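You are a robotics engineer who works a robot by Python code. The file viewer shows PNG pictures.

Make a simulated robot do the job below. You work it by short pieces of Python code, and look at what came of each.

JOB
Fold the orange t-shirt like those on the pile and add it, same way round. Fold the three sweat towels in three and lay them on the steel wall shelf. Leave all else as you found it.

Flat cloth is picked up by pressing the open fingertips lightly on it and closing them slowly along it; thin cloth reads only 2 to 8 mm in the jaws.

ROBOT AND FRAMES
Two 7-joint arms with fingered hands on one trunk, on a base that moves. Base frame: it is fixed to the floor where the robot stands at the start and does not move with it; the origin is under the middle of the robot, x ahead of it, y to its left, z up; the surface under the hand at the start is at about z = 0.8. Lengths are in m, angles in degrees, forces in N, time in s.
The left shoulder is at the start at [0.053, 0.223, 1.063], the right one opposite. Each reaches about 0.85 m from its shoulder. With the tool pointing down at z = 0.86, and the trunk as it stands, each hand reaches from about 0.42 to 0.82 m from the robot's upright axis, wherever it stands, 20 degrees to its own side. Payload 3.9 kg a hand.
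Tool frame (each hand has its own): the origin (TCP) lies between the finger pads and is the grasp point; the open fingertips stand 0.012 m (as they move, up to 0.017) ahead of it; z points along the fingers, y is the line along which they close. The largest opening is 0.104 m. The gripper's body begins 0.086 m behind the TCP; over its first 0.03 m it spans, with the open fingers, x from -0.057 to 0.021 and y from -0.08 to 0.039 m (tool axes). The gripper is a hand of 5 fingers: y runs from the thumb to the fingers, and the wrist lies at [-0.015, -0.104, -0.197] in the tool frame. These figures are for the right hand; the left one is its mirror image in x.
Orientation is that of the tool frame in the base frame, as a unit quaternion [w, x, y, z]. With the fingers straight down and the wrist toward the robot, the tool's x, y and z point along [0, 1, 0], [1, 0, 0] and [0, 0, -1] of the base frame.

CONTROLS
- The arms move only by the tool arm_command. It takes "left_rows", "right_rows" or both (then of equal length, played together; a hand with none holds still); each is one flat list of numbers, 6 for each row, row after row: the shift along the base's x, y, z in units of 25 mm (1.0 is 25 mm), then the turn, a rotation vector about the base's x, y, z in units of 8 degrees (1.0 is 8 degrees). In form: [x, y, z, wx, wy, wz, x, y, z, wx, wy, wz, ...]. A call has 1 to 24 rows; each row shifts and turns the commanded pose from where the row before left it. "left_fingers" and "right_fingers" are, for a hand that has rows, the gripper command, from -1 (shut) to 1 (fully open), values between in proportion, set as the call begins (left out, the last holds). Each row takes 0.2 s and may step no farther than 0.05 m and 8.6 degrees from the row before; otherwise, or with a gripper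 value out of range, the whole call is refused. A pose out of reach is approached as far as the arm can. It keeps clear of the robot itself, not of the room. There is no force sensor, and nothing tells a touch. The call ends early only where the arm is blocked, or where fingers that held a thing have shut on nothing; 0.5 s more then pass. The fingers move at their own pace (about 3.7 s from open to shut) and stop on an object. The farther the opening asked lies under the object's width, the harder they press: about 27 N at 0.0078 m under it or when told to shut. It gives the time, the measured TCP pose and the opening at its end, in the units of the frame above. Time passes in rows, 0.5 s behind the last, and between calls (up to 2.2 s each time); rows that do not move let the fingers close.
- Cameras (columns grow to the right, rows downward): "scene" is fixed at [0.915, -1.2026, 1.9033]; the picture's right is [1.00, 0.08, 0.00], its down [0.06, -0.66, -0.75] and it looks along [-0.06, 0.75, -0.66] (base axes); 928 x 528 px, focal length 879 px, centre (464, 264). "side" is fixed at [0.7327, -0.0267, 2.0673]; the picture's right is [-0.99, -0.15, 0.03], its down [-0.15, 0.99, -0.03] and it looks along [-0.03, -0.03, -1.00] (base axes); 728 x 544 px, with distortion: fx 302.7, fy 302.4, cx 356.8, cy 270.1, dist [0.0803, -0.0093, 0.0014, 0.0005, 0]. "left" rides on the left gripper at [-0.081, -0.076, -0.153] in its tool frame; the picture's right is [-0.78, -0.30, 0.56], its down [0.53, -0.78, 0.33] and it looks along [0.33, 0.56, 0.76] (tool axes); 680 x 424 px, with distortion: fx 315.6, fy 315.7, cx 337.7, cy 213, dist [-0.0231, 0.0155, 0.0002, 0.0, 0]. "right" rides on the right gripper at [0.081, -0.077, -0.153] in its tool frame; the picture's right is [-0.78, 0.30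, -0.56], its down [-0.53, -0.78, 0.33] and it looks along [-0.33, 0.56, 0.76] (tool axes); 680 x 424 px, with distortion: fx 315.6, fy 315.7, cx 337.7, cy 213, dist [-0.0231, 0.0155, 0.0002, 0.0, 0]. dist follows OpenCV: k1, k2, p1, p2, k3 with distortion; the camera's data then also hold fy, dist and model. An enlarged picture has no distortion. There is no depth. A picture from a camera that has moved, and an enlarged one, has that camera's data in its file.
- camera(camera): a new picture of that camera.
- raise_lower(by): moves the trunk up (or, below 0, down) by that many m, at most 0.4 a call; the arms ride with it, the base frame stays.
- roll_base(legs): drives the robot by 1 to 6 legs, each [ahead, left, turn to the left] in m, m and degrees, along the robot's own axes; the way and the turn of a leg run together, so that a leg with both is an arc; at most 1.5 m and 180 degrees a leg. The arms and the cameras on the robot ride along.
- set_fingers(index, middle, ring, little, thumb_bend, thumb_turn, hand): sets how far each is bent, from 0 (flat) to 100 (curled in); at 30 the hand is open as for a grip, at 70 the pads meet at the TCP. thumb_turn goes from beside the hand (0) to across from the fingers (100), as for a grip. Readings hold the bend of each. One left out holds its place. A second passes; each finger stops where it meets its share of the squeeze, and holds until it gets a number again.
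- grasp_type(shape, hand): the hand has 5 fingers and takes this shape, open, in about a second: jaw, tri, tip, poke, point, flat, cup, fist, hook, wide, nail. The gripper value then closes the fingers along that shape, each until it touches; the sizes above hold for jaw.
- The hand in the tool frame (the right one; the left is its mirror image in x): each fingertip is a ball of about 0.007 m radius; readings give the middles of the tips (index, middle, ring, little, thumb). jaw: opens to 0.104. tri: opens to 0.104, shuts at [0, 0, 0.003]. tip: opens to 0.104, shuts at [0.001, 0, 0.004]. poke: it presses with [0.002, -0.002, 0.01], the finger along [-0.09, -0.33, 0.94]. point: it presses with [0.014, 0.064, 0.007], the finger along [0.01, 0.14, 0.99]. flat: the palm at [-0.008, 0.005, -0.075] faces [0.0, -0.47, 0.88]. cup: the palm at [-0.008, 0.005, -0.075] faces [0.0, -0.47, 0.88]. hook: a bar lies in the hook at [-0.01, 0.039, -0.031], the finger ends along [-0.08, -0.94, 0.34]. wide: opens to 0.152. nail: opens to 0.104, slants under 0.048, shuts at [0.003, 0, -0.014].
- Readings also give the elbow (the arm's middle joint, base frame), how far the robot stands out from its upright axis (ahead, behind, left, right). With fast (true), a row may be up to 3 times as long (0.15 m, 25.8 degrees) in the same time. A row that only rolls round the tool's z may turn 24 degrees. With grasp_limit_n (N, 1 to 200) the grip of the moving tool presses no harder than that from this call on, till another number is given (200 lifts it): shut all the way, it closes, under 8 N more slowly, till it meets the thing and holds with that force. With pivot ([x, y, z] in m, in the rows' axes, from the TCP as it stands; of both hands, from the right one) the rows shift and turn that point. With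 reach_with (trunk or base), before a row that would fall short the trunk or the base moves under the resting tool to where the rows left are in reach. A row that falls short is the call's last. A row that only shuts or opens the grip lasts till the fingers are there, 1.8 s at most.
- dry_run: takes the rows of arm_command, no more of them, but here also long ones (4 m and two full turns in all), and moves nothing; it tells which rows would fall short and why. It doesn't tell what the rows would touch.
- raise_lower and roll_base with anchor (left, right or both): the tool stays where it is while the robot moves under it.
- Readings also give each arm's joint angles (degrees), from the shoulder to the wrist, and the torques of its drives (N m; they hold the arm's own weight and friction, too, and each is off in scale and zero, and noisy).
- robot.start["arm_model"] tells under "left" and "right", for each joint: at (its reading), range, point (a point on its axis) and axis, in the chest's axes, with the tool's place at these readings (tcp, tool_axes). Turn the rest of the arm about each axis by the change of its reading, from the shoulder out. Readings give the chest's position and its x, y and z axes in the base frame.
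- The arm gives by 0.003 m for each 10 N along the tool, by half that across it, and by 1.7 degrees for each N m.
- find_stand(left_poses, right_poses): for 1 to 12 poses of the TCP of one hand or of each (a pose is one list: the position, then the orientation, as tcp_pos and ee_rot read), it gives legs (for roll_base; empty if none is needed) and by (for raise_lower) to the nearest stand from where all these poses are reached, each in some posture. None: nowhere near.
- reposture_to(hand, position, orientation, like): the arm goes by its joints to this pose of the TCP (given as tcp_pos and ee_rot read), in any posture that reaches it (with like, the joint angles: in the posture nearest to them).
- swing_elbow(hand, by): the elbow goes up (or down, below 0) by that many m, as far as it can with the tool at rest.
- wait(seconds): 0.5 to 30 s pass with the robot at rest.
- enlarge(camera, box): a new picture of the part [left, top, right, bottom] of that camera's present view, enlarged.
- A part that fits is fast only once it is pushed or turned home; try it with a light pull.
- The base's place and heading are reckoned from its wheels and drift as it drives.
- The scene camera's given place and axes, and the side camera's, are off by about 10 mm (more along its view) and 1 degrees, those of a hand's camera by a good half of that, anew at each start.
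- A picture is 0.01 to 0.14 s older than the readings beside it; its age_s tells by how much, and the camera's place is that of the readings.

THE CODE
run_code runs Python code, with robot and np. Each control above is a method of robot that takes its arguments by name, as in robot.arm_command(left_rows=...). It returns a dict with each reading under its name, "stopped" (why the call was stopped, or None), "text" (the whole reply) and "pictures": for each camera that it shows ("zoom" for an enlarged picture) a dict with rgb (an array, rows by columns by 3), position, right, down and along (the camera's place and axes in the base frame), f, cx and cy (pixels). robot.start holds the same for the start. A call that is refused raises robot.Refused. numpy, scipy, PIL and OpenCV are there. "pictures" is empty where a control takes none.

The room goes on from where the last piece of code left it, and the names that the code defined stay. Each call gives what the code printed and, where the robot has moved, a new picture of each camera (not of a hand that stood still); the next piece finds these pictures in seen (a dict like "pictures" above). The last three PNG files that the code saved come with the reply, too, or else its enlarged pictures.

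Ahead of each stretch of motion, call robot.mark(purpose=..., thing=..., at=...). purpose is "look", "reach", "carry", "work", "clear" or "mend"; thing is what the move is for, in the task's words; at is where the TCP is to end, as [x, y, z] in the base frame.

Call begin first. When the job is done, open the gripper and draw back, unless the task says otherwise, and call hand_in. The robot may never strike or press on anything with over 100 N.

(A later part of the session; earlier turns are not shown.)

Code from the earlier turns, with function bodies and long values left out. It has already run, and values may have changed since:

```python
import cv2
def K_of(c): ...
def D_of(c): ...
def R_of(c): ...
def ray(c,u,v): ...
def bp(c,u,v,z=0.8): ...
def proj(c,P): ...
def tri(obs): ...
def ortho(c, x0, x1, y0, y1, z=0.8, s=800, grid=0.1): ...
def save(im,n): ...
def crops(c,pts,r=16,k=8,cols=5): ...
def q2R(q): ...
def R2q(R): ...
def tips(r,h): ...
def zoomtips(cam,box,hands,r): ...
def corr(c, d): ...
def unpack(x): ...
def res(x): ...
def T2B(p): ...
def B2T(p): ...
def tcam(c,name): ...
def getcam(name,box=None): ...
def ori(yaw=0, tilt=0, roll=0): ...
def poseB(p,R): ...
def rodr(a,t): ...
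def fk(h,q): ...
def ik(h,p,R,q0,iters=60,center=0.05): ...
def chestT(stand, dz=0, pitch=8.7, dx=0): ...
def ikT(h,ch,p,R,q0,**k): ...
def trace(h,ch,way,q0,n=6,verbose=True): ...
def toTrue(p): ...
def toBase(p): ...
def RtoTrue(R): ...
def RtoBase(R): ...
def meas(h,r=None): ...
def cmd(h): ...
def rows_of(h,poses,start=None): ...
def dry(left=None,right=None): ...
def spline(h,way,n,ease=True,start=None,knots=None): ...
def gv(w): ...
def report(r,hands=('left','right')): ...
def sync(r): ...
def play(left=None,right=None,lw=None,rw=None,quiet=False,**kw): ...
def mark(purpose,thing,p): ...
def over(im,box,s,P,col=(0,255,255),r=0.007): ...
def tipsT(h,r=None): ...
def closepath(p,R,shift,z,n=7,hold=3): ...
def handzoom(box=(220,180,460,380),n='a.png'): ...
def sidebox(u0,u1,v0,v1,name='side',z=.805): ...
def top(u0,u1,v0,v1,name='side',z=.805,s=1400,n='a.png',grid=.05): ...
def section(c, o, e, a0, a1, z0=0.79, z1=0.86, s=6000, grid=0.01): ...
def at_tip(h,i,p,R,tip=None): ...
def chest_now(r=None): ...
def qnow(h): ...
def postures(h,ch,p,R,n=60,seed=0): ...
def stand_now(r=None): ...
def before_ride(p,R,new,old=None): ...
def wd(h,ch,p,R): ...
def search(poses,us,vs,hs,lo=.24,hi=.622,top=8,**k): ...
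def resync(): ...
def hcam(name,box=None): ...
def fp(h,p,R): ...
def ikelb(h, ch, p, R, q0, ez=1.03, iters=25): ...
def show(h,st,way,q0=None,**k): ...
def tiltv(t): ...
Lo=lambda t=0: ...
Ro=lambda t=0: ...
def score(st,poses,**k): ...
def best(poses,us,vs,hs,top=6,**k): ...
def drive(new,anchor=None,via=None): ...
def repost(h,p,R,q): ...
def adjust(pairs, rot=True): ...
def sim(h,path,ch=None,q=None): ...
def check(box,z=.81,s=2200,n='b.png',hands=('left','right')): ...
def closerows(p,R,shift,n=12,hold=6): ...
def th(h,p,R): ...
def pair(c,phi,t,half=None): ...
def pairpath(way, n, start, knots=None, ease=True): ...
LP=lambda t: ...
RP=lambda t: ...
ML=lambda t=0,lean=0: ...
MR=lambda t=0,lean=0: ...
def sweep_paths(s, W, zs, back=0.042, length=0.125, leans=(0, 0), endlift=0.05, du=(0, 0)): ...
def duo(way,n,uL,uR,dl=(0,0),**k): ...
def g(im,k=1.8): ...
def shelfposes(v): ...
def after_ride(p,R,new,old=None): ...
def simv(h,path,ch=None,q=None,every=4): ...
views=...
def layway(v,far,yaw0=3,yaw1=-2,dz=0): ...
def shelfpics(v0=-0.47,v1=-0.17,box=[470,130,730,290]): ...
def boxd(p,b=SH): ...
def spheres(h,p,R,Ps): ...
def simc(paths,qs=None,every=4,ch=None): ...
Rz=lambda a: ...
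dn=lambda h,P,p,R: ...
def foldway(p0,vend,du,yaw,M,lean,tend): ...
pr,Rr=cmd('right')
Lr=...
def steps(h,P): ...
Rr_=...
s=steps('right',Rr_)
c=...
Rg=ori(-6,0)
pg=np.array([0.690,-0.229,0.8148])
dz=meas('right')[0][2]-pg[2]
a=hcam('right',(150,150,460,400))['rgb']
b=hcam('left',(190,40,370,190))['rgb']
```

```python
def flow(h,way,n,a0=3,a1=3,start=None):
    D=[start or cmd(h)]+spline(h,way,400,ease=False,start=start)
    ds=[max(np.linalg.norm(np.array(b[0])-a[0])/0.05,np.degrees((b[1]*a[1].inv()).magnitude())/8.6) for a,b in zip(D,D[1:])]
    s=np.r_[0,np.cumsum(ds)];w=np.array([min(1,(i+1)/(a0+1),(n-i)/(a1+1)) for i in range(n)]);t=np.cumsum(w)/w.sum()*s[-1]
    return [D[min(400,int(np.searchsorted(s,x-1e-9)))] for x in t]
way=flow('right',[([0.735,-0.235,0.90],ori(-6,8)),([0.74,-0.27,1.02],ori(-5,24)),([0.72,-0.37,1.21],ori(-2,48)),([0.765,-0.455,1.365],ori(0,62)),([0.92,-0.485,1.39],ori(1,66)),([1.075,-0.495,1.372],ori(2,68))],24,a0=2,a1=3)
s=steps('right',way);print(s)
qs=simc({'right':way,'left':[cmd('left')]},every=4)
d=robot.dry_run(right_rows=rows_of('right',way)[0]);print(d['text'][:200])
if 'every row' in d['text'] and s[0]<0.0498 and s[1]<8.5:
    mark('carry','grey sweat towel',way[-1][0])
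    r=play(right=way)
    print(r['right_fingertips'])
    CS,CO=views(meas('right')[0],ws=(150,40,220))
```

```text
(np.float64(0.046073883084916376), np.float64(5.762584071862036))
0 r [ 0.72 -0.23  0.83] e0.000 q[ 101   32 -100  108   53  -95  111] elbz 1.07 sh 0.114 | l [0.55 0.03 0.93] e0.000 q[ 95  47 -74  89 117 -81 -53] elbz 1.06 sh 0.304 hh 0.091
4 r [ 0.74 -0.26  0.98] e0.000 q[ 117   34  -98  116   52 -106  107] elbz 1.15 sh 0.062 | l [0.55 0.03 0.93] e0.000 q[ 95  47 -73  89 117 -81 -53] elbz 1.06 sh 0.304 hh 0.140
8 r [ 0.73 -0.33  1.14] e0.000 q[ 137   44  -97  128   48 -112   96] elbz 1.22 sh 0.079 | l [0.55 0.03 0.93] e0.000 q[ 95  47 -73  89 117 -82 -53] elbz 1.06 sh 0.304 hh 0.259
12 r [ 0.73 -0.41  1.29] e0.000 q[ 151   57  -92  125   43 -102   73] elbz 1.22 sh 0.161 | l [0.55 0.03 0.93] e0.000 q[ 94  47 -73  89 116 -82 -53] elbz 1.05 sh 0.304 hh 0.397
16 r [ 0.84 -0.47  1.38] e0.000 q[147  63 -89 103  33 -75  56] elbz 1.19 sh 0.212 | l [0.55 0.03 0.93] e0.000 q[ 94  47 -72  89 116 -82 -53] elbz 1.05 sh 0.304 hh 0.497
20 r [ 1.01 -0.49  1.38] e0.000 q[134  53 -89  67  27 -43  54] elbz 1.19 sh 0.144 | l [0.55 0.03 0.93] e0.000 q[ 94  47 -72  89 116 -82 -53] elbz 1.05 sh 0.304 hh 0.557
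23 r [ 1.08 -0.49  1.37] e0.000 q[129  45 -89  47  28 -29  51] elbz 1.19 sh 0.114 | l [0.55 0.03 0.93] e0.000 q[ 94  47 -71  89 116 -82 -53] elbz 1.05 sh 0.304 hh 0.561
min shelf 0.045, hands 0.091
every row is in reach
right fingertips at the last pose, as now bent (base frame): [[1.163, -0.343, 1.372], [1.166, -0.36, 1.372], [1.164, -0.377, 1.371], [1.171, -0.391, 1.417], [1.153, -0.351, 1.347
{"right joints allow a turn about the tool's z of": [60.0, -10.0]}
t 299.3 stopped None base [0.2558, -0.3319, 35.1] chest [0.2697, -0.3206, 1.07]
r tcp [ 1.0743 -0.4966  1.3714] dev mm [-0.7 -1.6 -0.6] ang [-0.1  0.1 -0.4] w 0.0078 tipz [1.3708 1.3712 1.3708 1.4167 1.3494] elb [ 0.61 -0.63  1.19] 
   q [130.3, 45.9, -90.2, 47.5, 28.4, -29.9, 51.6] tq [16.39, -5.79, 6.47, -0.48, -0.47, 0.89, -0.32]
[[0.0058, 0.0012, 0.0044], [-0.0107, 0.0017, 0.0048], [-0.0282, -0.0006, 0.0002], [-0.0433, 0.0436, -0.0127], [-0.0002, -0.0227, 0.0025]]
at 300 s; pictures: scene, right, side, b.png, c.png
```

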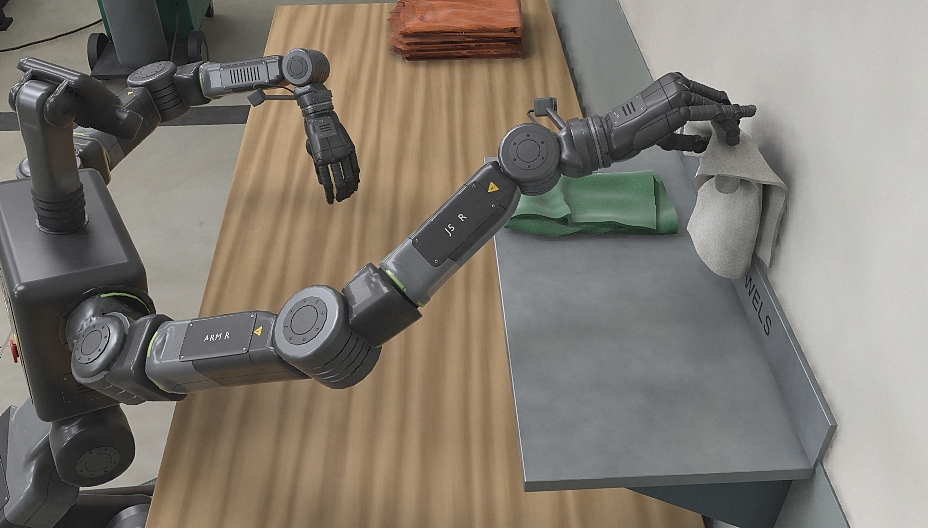

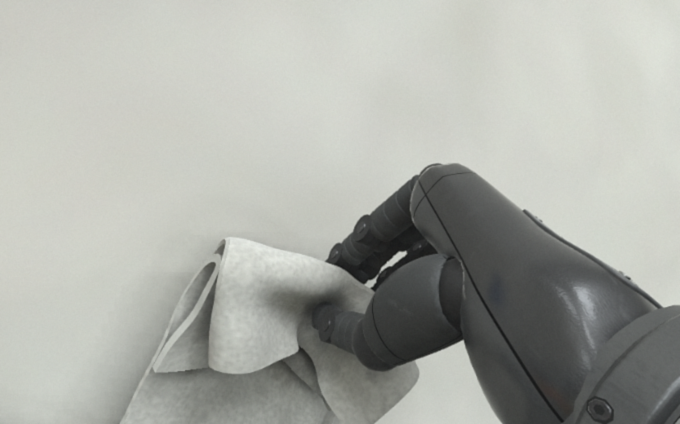

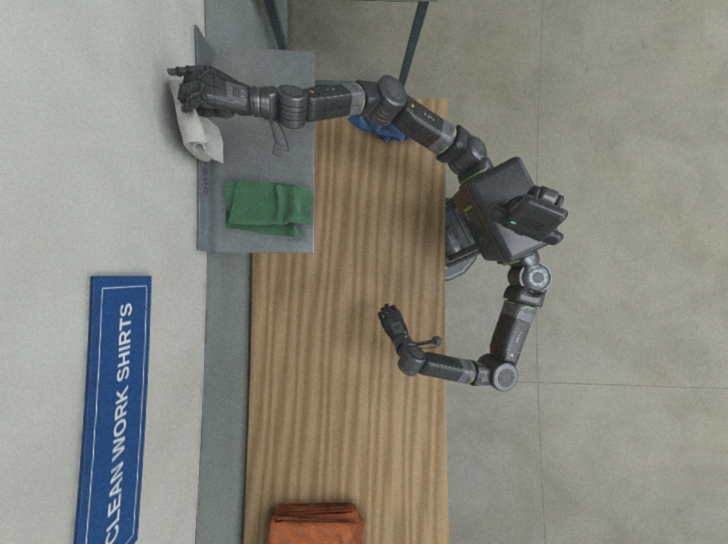

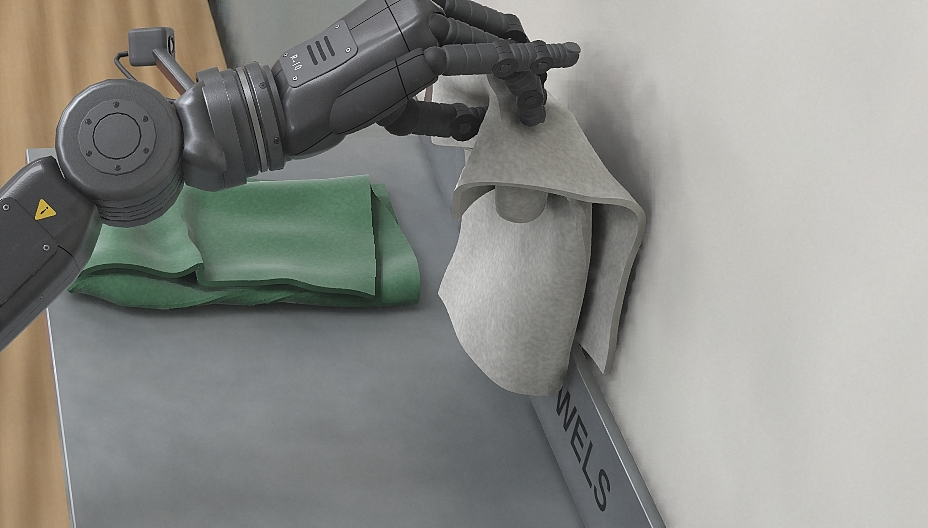

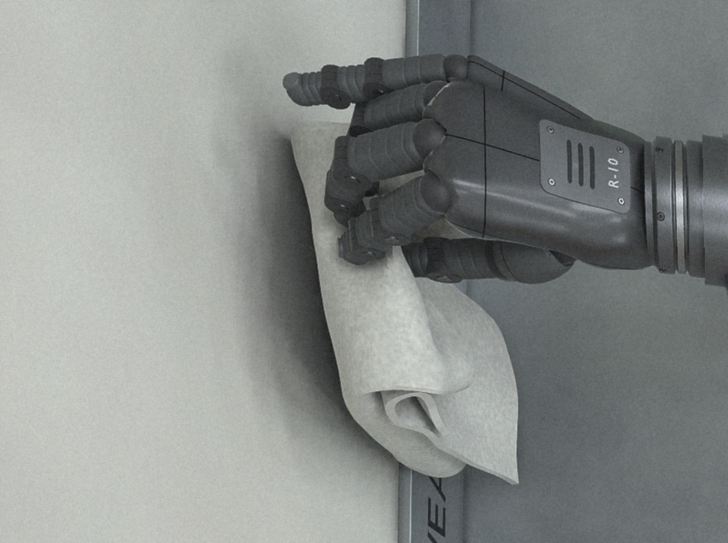

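```python
print(tri([(CS,439,295),(CO,518,484)]),tri([(CS,647,222),(CO,290,135)]))
for z in(1.16,1.17,1.18,1.19,1.2): print(z,bp(CS,535,395,z),bp(CS,485,372,z),bp(CS,565,385,z),bp(CS,605,373,z))
print(tri([(CS,433,146),(CO,440,437)]))
```

```text
(array([ 1.07635505, -0.44129928,  1.17844086]), [0.00023358163911290053, 0.00023358163911256285]) (array([ 1.1347807 , -0.56695135,  1.32579655]), [0.0003961216745416026, 0.00039612167454173284])
1.16 [ 1.12024551 -0.52024226  1.16      ] [ 1.09508179 -0.49702625  1.16      ] [ 1.14164253 -0.51198213  1.16      ] [ 1.17019795 -0.50206471  1.16      ]
1.17 [ 1.11501215 -0.53125113  1.17      ] [ 1.09019078 -0.50835098  1.17      ] [ 1.13611806 -0.52310338  1.17      ] [ 1.16428498 -0.51332089  1.17      ]
1.18 [ 1.10977878 -0.54226     1.18      ] [ 1.08529978 -0.5196757   1.18      ] [ 1.13059359 -0.53422463  1.18      ] [ 1.158372   -0.52457707  1.18      ]
1.19 [ 1.10454542 -0.55326887  1.19      ] [ 1.08040877 -0.53100043  1.19      ] [ 1.12506912 -0.54534588  1.19      ] [ 1.15245903 -0.53583325  1.19      ]
1.2 [ 1.09931206 -0.56427774  1.2       ] [ 1.07551777 -0.54232516  1.2       ] [ 1.11954465 -0.55646713  1.2       ] [ 1.14654606 -0.54708943  1.2       ]
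(array([ 1.06620763, -0.42584522,  1.28670767]), [0.0076999672017216666, 0.007699967201721141])
at 300 s; pictures: none, as the robot has not moved
```

```python
W=[(1.073,1.334,67,-7),(1.046,1.322,60,-7),(1.005,1.293,45,-5),(0.968,1.258,29,-3),(0.947,1.228,17,-2),(0.957,1.203,12,-1),(0.959,1.186,9,-1),(0.935,1.182,4,-1),(0.917,1.176,0,-1),(0.922,1.161,1,-1)]
way=spline('right',[([u,-0.495,z],ori(y,t)) for u,z,t,y in W],24,knots=[0,.09,.18,.3,.43,.54,.64,.72,.82,.91,1],ease=False)
s=steps('right',way);print(s)
qs=simc({'right':way},every=4)
d=robot.dry_run(right_rows=rows_of('right',way)[0]);print(d['text'][:200])
if 'every row' in d['text'] and s[0]<0.0498 and s[1]<8.5:
    mark('carry','grey sweat towel',way[-1][0])
    r=play(right=way)
    print(r['right_fingertips'])
    shelfpics(-0.65,-0.35,[480,200,760,370])
```

```text
(np.float64(0.02160778025203264), np.float64(5.809383506939298))
0 r [ 1.07 -0.49  1.35] e0.000 q[127  46 -89  52  17 -38  61] elbz 1.18 sh 0.100 hh 9.000
4 r [ 1.04 -0.5   1.32] e0.000 q[129  50 -88  65  26 -55  54] elbz 1.18 sh 0.117 hh 9.000
8 r [ 0.98 -0.5   1.27] e0.000 q[132  51 -84  68  48 -73  40] elbz 1.19 sh 0.113 hh 9.000
12 r [ 0.95 -0.5   1.23] e0.000 q[132  50 -82  63  60 -87  34] elbz 1.19 sh 0.069 hh 9.000
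16 r [ 0.96 -0.5   1.19] e0.000 q[129  48 -82  56  64 -87  30] elbz 1.18 sh 0.029 hh 9.000
20 r [ 0.92 -0.5   1.18] e0.000 q[130  48 -81  57  68 -97  30] elbz 1.19 sh 0.021 hh 9.000
23 r [ 0.92 -0.5   1.16] e0.000 q[128  50 -82  61  68 -95  32] elbz 1.18 sh 0.003 hh 9.000
min shelf 0.003, hands 9.000
every row is in reach
right fingertips at the last pose, as now bent (base frame): [[1.009, -0.365, 1.157], [1.011, -0.381, 1.156], [1.01, -0.399, 1.161], [1.056, -0.408, 1.175], [0.986, -0.373, 1.158
{"right joints allow a turn about the tool's z of": [70.0, -60.0]}
t 305.1 stopped None base [0.2558, -0.332, 35.1] chest [0.2675, -0.3212, 1.0704]
r tcp [ 0.9183 -0.4958  1.1659] dev mm [-3.7 -0.8  4.9] ang [ 0.3  0.  -0.1] w 0.0023 tipz [1.1625 1.1624 1.1656 1.1792 1.1613] elb [ 0.61 -0.65  1.19] 
   q [131.6, 50.6, -87.4, 60.7, 72.0, -93.6, 32.5] tq [9.37, -4.96, 3.79, -0.92, 0.03, 0.34, -0.32]
[[0.0062, -0.0012, 0.0034], [-0.0115, -0.0001, 0.0034], [-0.0282, -0.0006, 0.0002], [-0.0433, 0.0436, -0.0127], [-0.0001, -0.0233, 0.0042]]
at 305 s; pictures: scene, right, side, b.png, c.png, a.png
```

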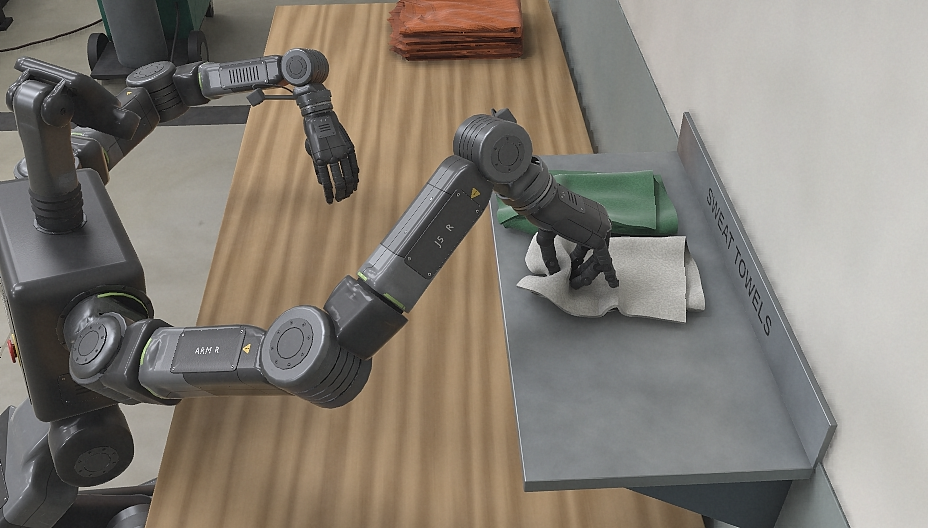

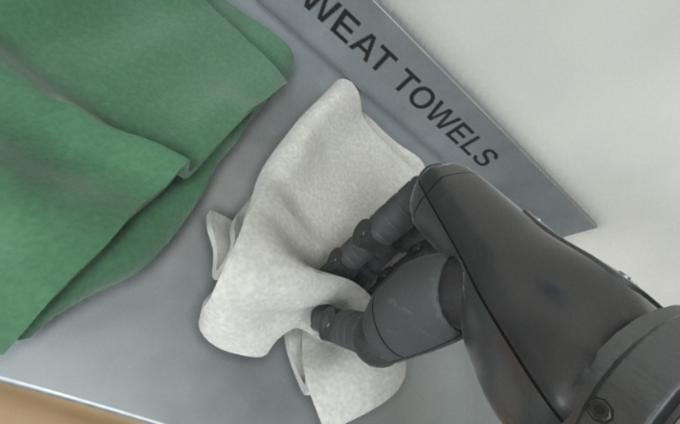

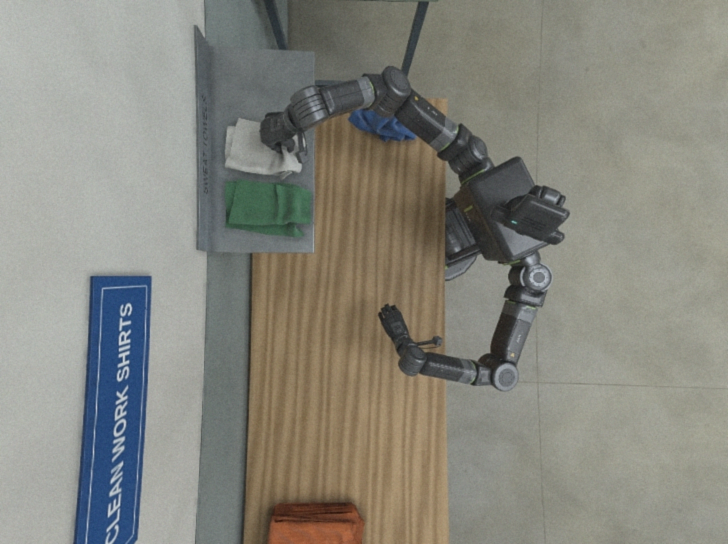

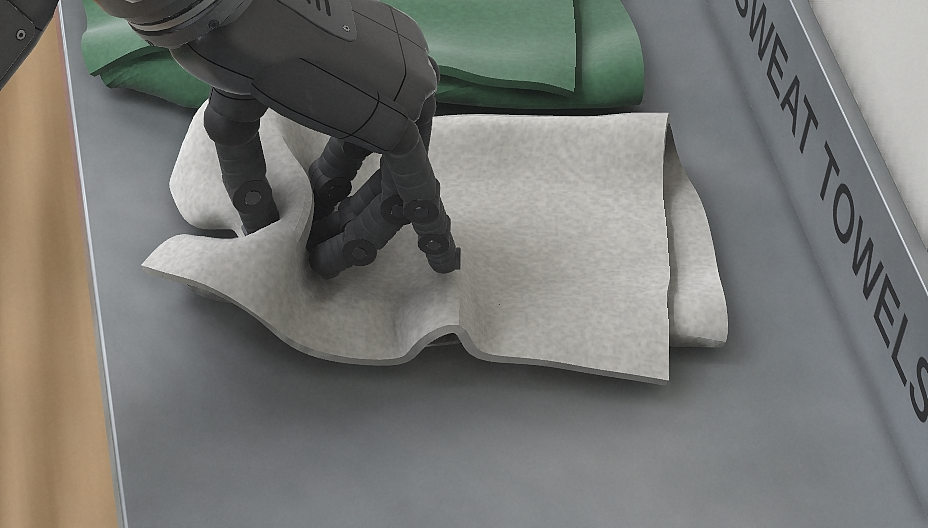

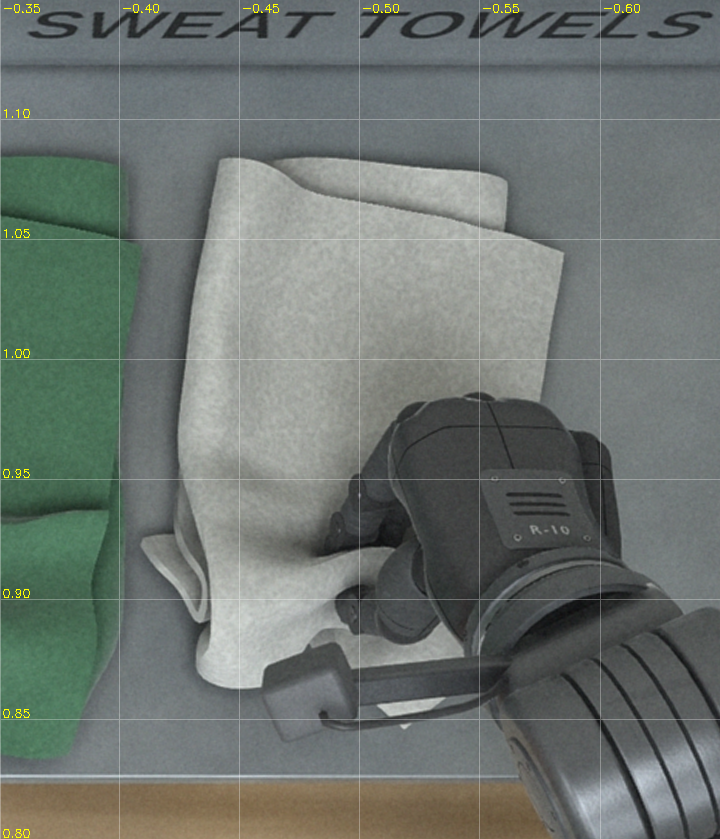

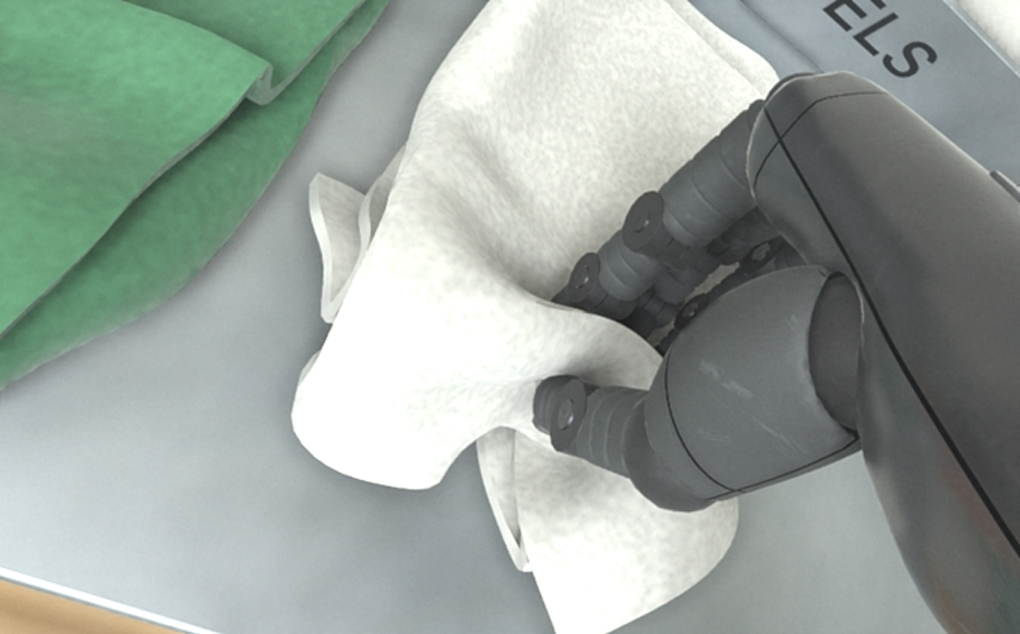

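```python
W=[(0.934,1.20,8),(0.972,1.252,24),(0.988,1.245,22),(0.991,1.21,14),(0.989,1.18,8)]
way=spline('right',[([u,-0.497,z],ori(-1,t)) for u,z,t in W],14,knots=[0,.2,.5,.62,.8,1],ease=False)
s=steps('right',way);print(s)
qs=simc({'right':way},every=4)
d=robot.dry_run(right_rows=rows_of('right',way)[0]);print(d['text'][:200])
if 'every row' in d['text'] and s[0]<0.0498 and s[1]<8.5:
    mark('mend','grey sweat towel',way[-1][0])
    r=play(right=way)
    print(r['right_fingertips'])
    shelfpics(-0.65,-0.35,[480,200,760,370])
```

```text
(np.float64(0.01857799581369343), np.float64(5.061380966581762))
0 r [ 0.93 -0.5   1.18] e0.000 q[132  50 -87  60  71 -92  32] elbz 1.19 sh 0.017 hh 9.000
4 r [ 0.95 -0.5   1.23] e0.000 q[135  49 -86  61  63 -83  32] elbz 1.20 sh 0.076 hh 9.000
8 r [ 0.99 -0.5   1.24] e0.000 q[133  45 -85  51  61 -77  28] elbz 1.20 sh 0.084 hh 9.000
12 r [ 0.99 -0.5   1.19] e0.000 q[129  41 -84  41  65 -81  23] elbz 1.20 sh 0.032 hh 9.000
13 r [ 0.99 -0.5   1.18] e0.000 q[128  41 -84  41  66 -82  23] elbz 1.19 sh 0.022 hh 9.000
min shelf 0.017, hands 9.000
every row is in reach
right fingertips at the last pose, as now bent (base frame): [[1.073, -0.358, 1.177], [1.076, -0.374, 1.176], [1.077, -0.391, 1.18], [1.12, -0.401, 1.199], [1.053, -0.366, 1.173]
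{"right joints allow a turn about the tool's z of": [40.0, -30.0]}
t 308.3 stopped None base [0.2559, -0.3319, 35.1] chest [0.2691, -0.3205, 1.0704]
r tcp [ 0.9879 -0.4974  1.1818] dev mm [-1.1 -0.4  1.8] ang [-0.3 -0.2 -0. ] w 0.0023 tipz [1.1786 1.178  1.1816 1.2008 1.1756] elb [ 0.62 -0.61  1.2 ] 
   q [129.2, 42.2, -85.4, 41.8, 66.8, -82.4, 22.9] tq [13.82, -3.87, 3.56, -0.29, 0.06, -0.08, -0.35]
[[0.0074, 0.0003, 0.0032], [-0.0108, 0.0009, 0.004], [-0.0282, -0.0006, 0.0002], [-0.0433, 0.0436, -0.0127], [-0.0004, -0.0224, 0.003]]
at 309 s; pictures: scene, right, side, b.png, c.png, a.png
```

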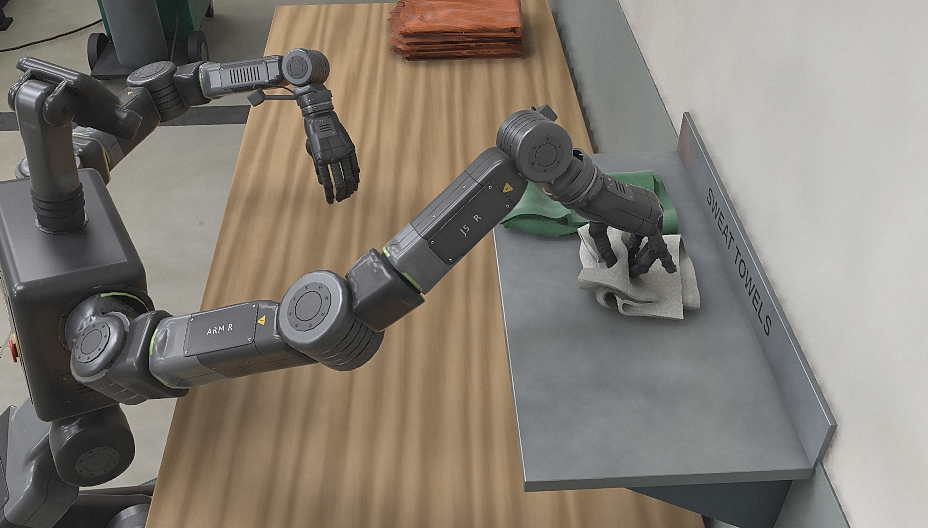

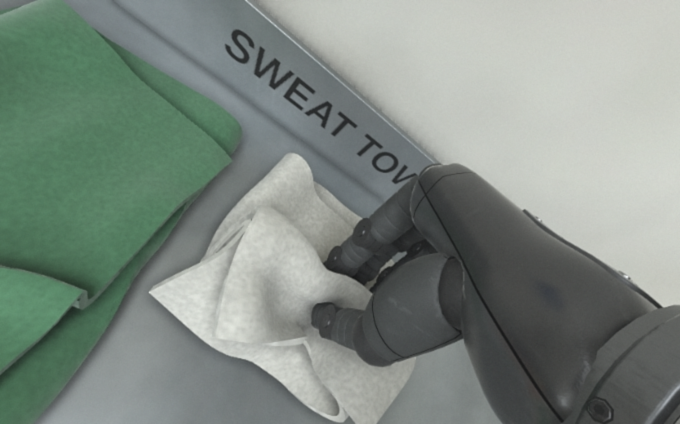

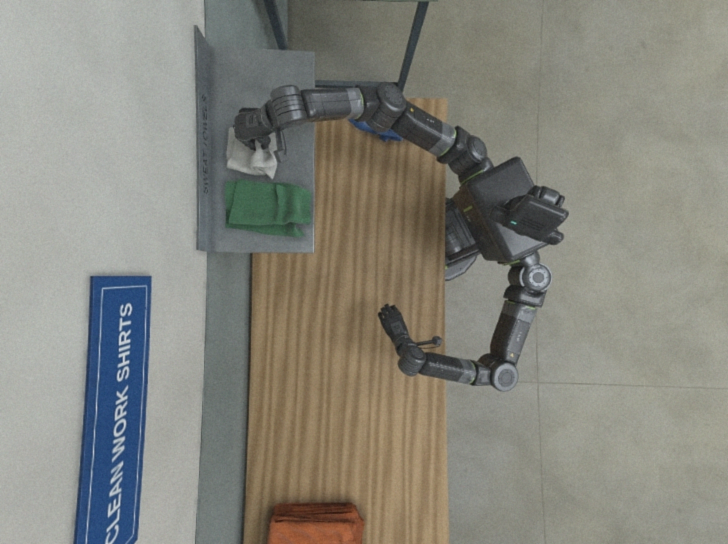

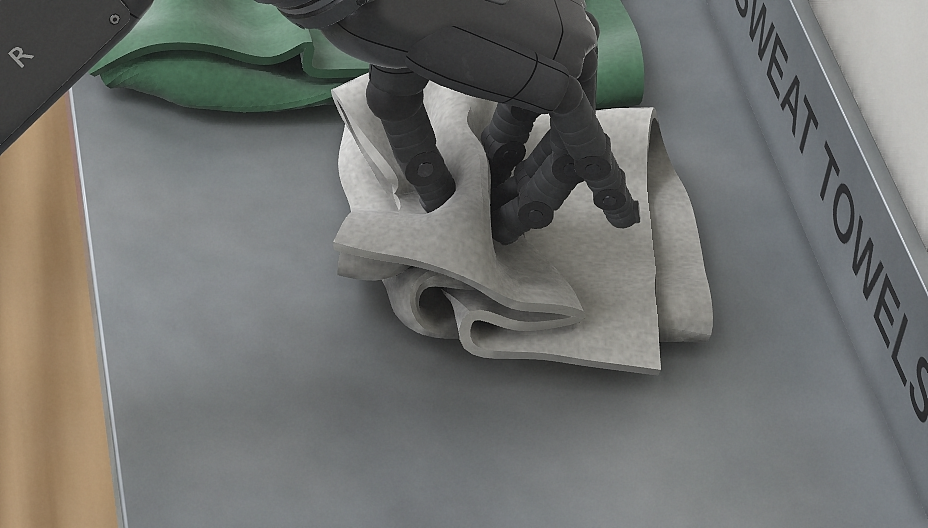

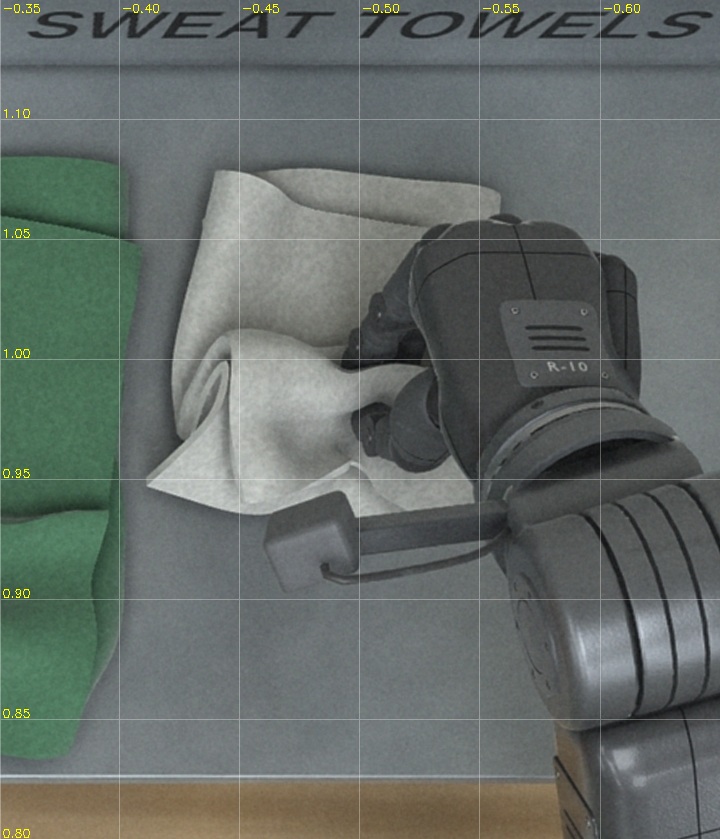

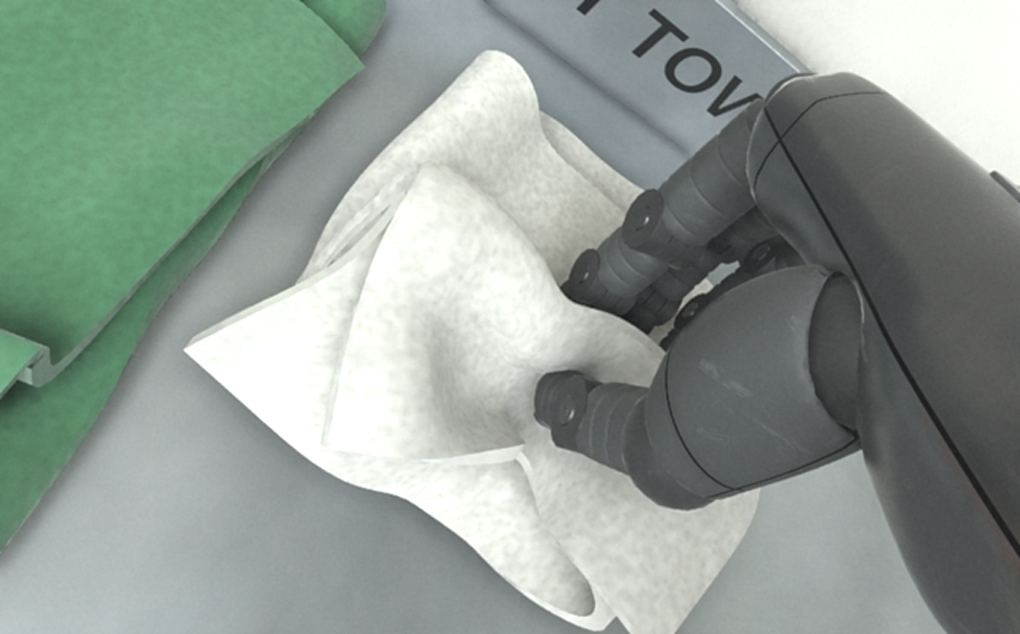

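```python
W=[(0.965,1.178,6),(0.94,1.171,4),(0.913,1.163,2)]
way=spline('right',[([u,-0.497,z],ori(-1,t)) for u,z,t in W],9)
mark('mend','grey sweat towel',way[-1][0])
r=play(right=way)
print(r['right_fingertips'])
shelfpics(-0.65,-0.35,[480,200,760,370])
```

```text
{"right joints allow a turn about the tool's z of": [80.0, -70.0]}
t 311.4 stopped None base [0.2559, -0.3319, 35.1] chest [0.2674, -0.3207, 1.0709]
r tcp [ 0.9115 -0.4962  1.1725] dev mm [-1.5  0.8  9.5] ang [ 0.3 -0.6 -0.2] w 0.0026 tipz [1.1694 1.1685 1.1721 1.1869 1.1687] elb [ 0.6  -0.66  1.19] 
   q [131.7, 52.0, -86.0, 64.1, 70.7, -94.3, 34.1] tq [6.3, -3.57, 0.81, -0.1, 0.95, -1.82, -0.45]
[[0.0068, 0.0012, 0.0032], [-0.0108, 0.0009, 0.004], [-0.0282, -0.0006, 0.0002], [-0.0433, 0.0436, -0.0127], [-0.0004, -0.0204, 0.0029]]
at 311 s; pictures: scene, right, side, b.png, c.png, a.png
```

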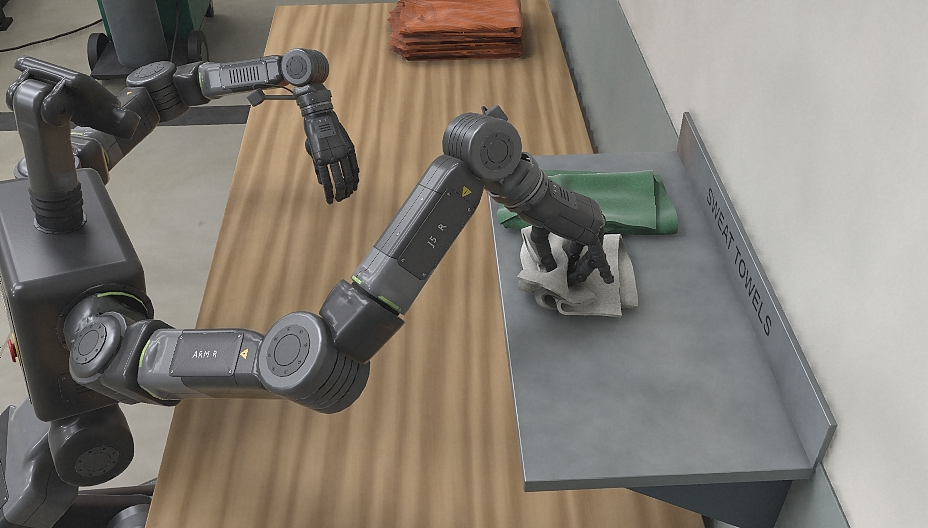

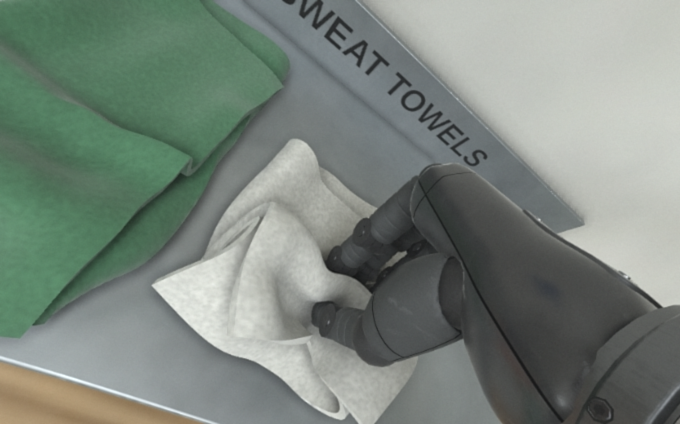

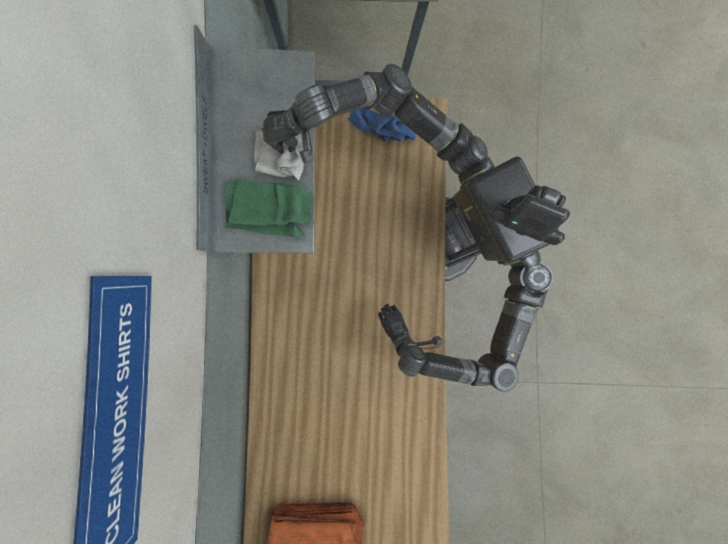

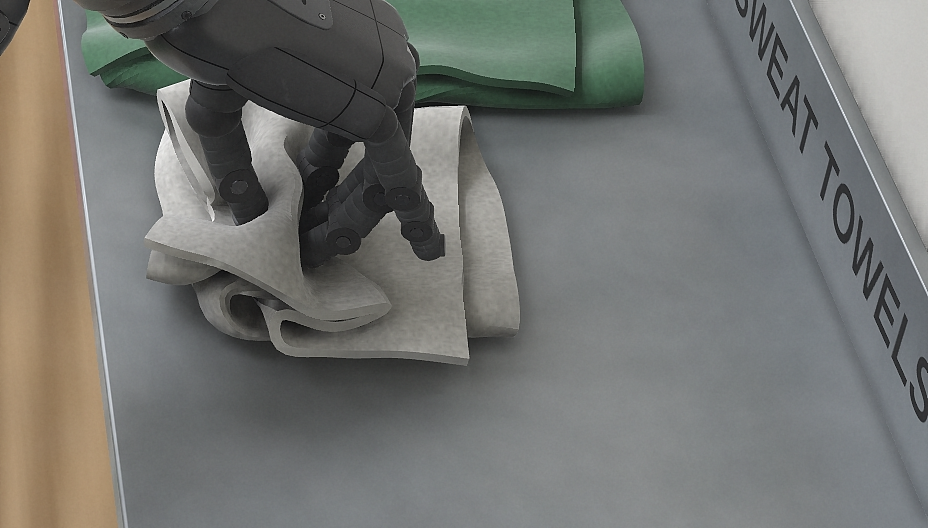

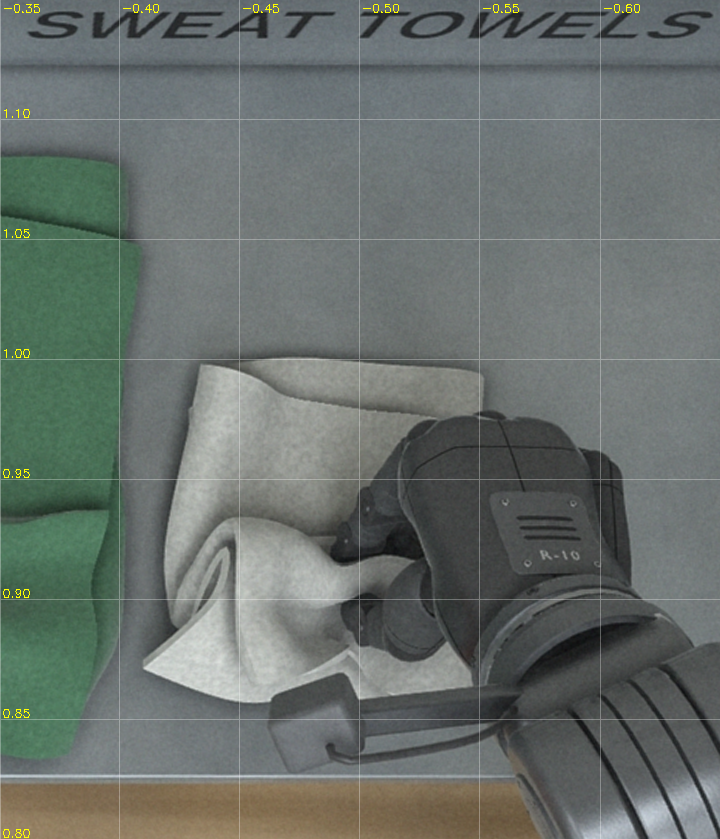

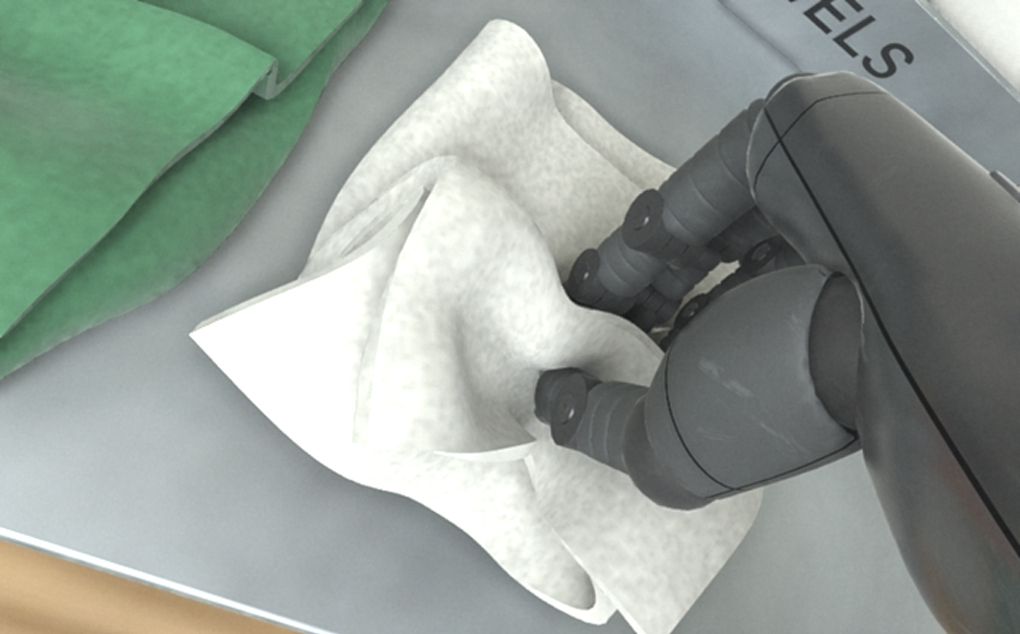

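```python
W=[(0.912,1.205,10),(0.885,1.252,24),(0.835,1.248,22),(0.803,1.205,13),(0.793,1.165,6)]
way=spline('right',[([u,-0.503,z],ori(-1,t)) for u,z,t in W],16)
s=steps('right',way);print(s)
qs=simc({'right':way},every=3)
d=robot.dry_run(right_rows=rows_of('right',way)[0]);print(d['text'][:200])
if 'every row' in d['text'] and s[0]<0.0498 and s[1]<8.5:
    mark('mend','grey sweat towel',way[-1][0])
    r=play(right=way)
    print(r['right_fingertips'])
    CS=getcam('scene',[420,200,680,370]);save(CS['rgb'],'b.png')
    top(0.72,1.1,-0.65,-0.35,'side',z=1.148,s=2200,n='c.png')
    c=hcam('right',(130,130,470,424));save(cv2.resize(np.clip(c['rgb']*1.1,0,255).astype(np.uint8),None,fx=1.5,fy=1.5,interpolation=cv2.INTER_CUBIC),'a.png')
```

```text
(np.float64(0.03352377832115007), np.float64(4.992028452540853))
0 r [ 0.91 -0.5   1.17] e0.000 q[131  52 -86  65  70 -94  34] elbz 1.18 sh 0.013 hh 9.000
3 r [ 0.91 -0.5   1.21] e0.000 q[134  53 -85  68  66 -92  35] elbz 1.19 sh 0.048 hh 9.000
6 r [ 0.89 -0.5   1.25] e0.000 q[137  58 -84  81  60 -90  40] elbz 1.19 sh 0.091 hh 9.000
9 r [ 0.82 -0.5   1.24] e0.000 q[ 140   62  -81   94   64 -100   46] elbz 1.18 sh 0.083 hh 9.000
12 r [ 0.8 -0.5  1.2] e0.000 q[ 138   64  -81   97   70 -105   49] elbz 1.17 sh 0.044 hh 9.000
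15 r [ 0.79 -0.5   1.16] e0.000 q[ 136   66  -82   99   73 -106   51] elbz 1.16 sh 0.021 hh 9.000
min shelf 0.013, hands 9.000
every row is in reach
right fingertips at the last pose, as now bent (base frame): [[0.882, -0.389, 1.162], [0.884, -0.407, 1.161], [0.884, -0.424, 1.165], [0.928, -0.434, 1.183], [0.861, -0.399, 1.16
{"right joints allow a turn about the tool's z of": [80.0, -110.0]}
t 315.6 stopped None base [0.2558, -0.3319, 35.1] chest [0.269, -0.321, 1.0703]
r tcp [ 0.7912 -0.5022  1.165 ] dev mm [-1.8  0.8  0. ] ang [ 0.1 -0.2 -0.2] w 0.0021 tipz [1.1622 1.1611 1.1647 1.1822 1.1599] elb [ 0.57 -0.73  1.16] 
   q [137.5, 66.3, -84.0, 99.2, 74.2, -105.2, 51.5] tq [11.33, -6.83, 6.65, -1.88, -0.65, 0.54, -0.17]
[[0.0068, -0.0005, 0.0028], [-0.0108, 0.0009, 0.004], [-0.0282, -0.0006, 0.0002], [-0.0433, 0.0436, -0.0127], [-0.0004, -0.0204, 0.0029]]
at 316 s; pictures: scene, right, side, b.png, c.png, a.png
```

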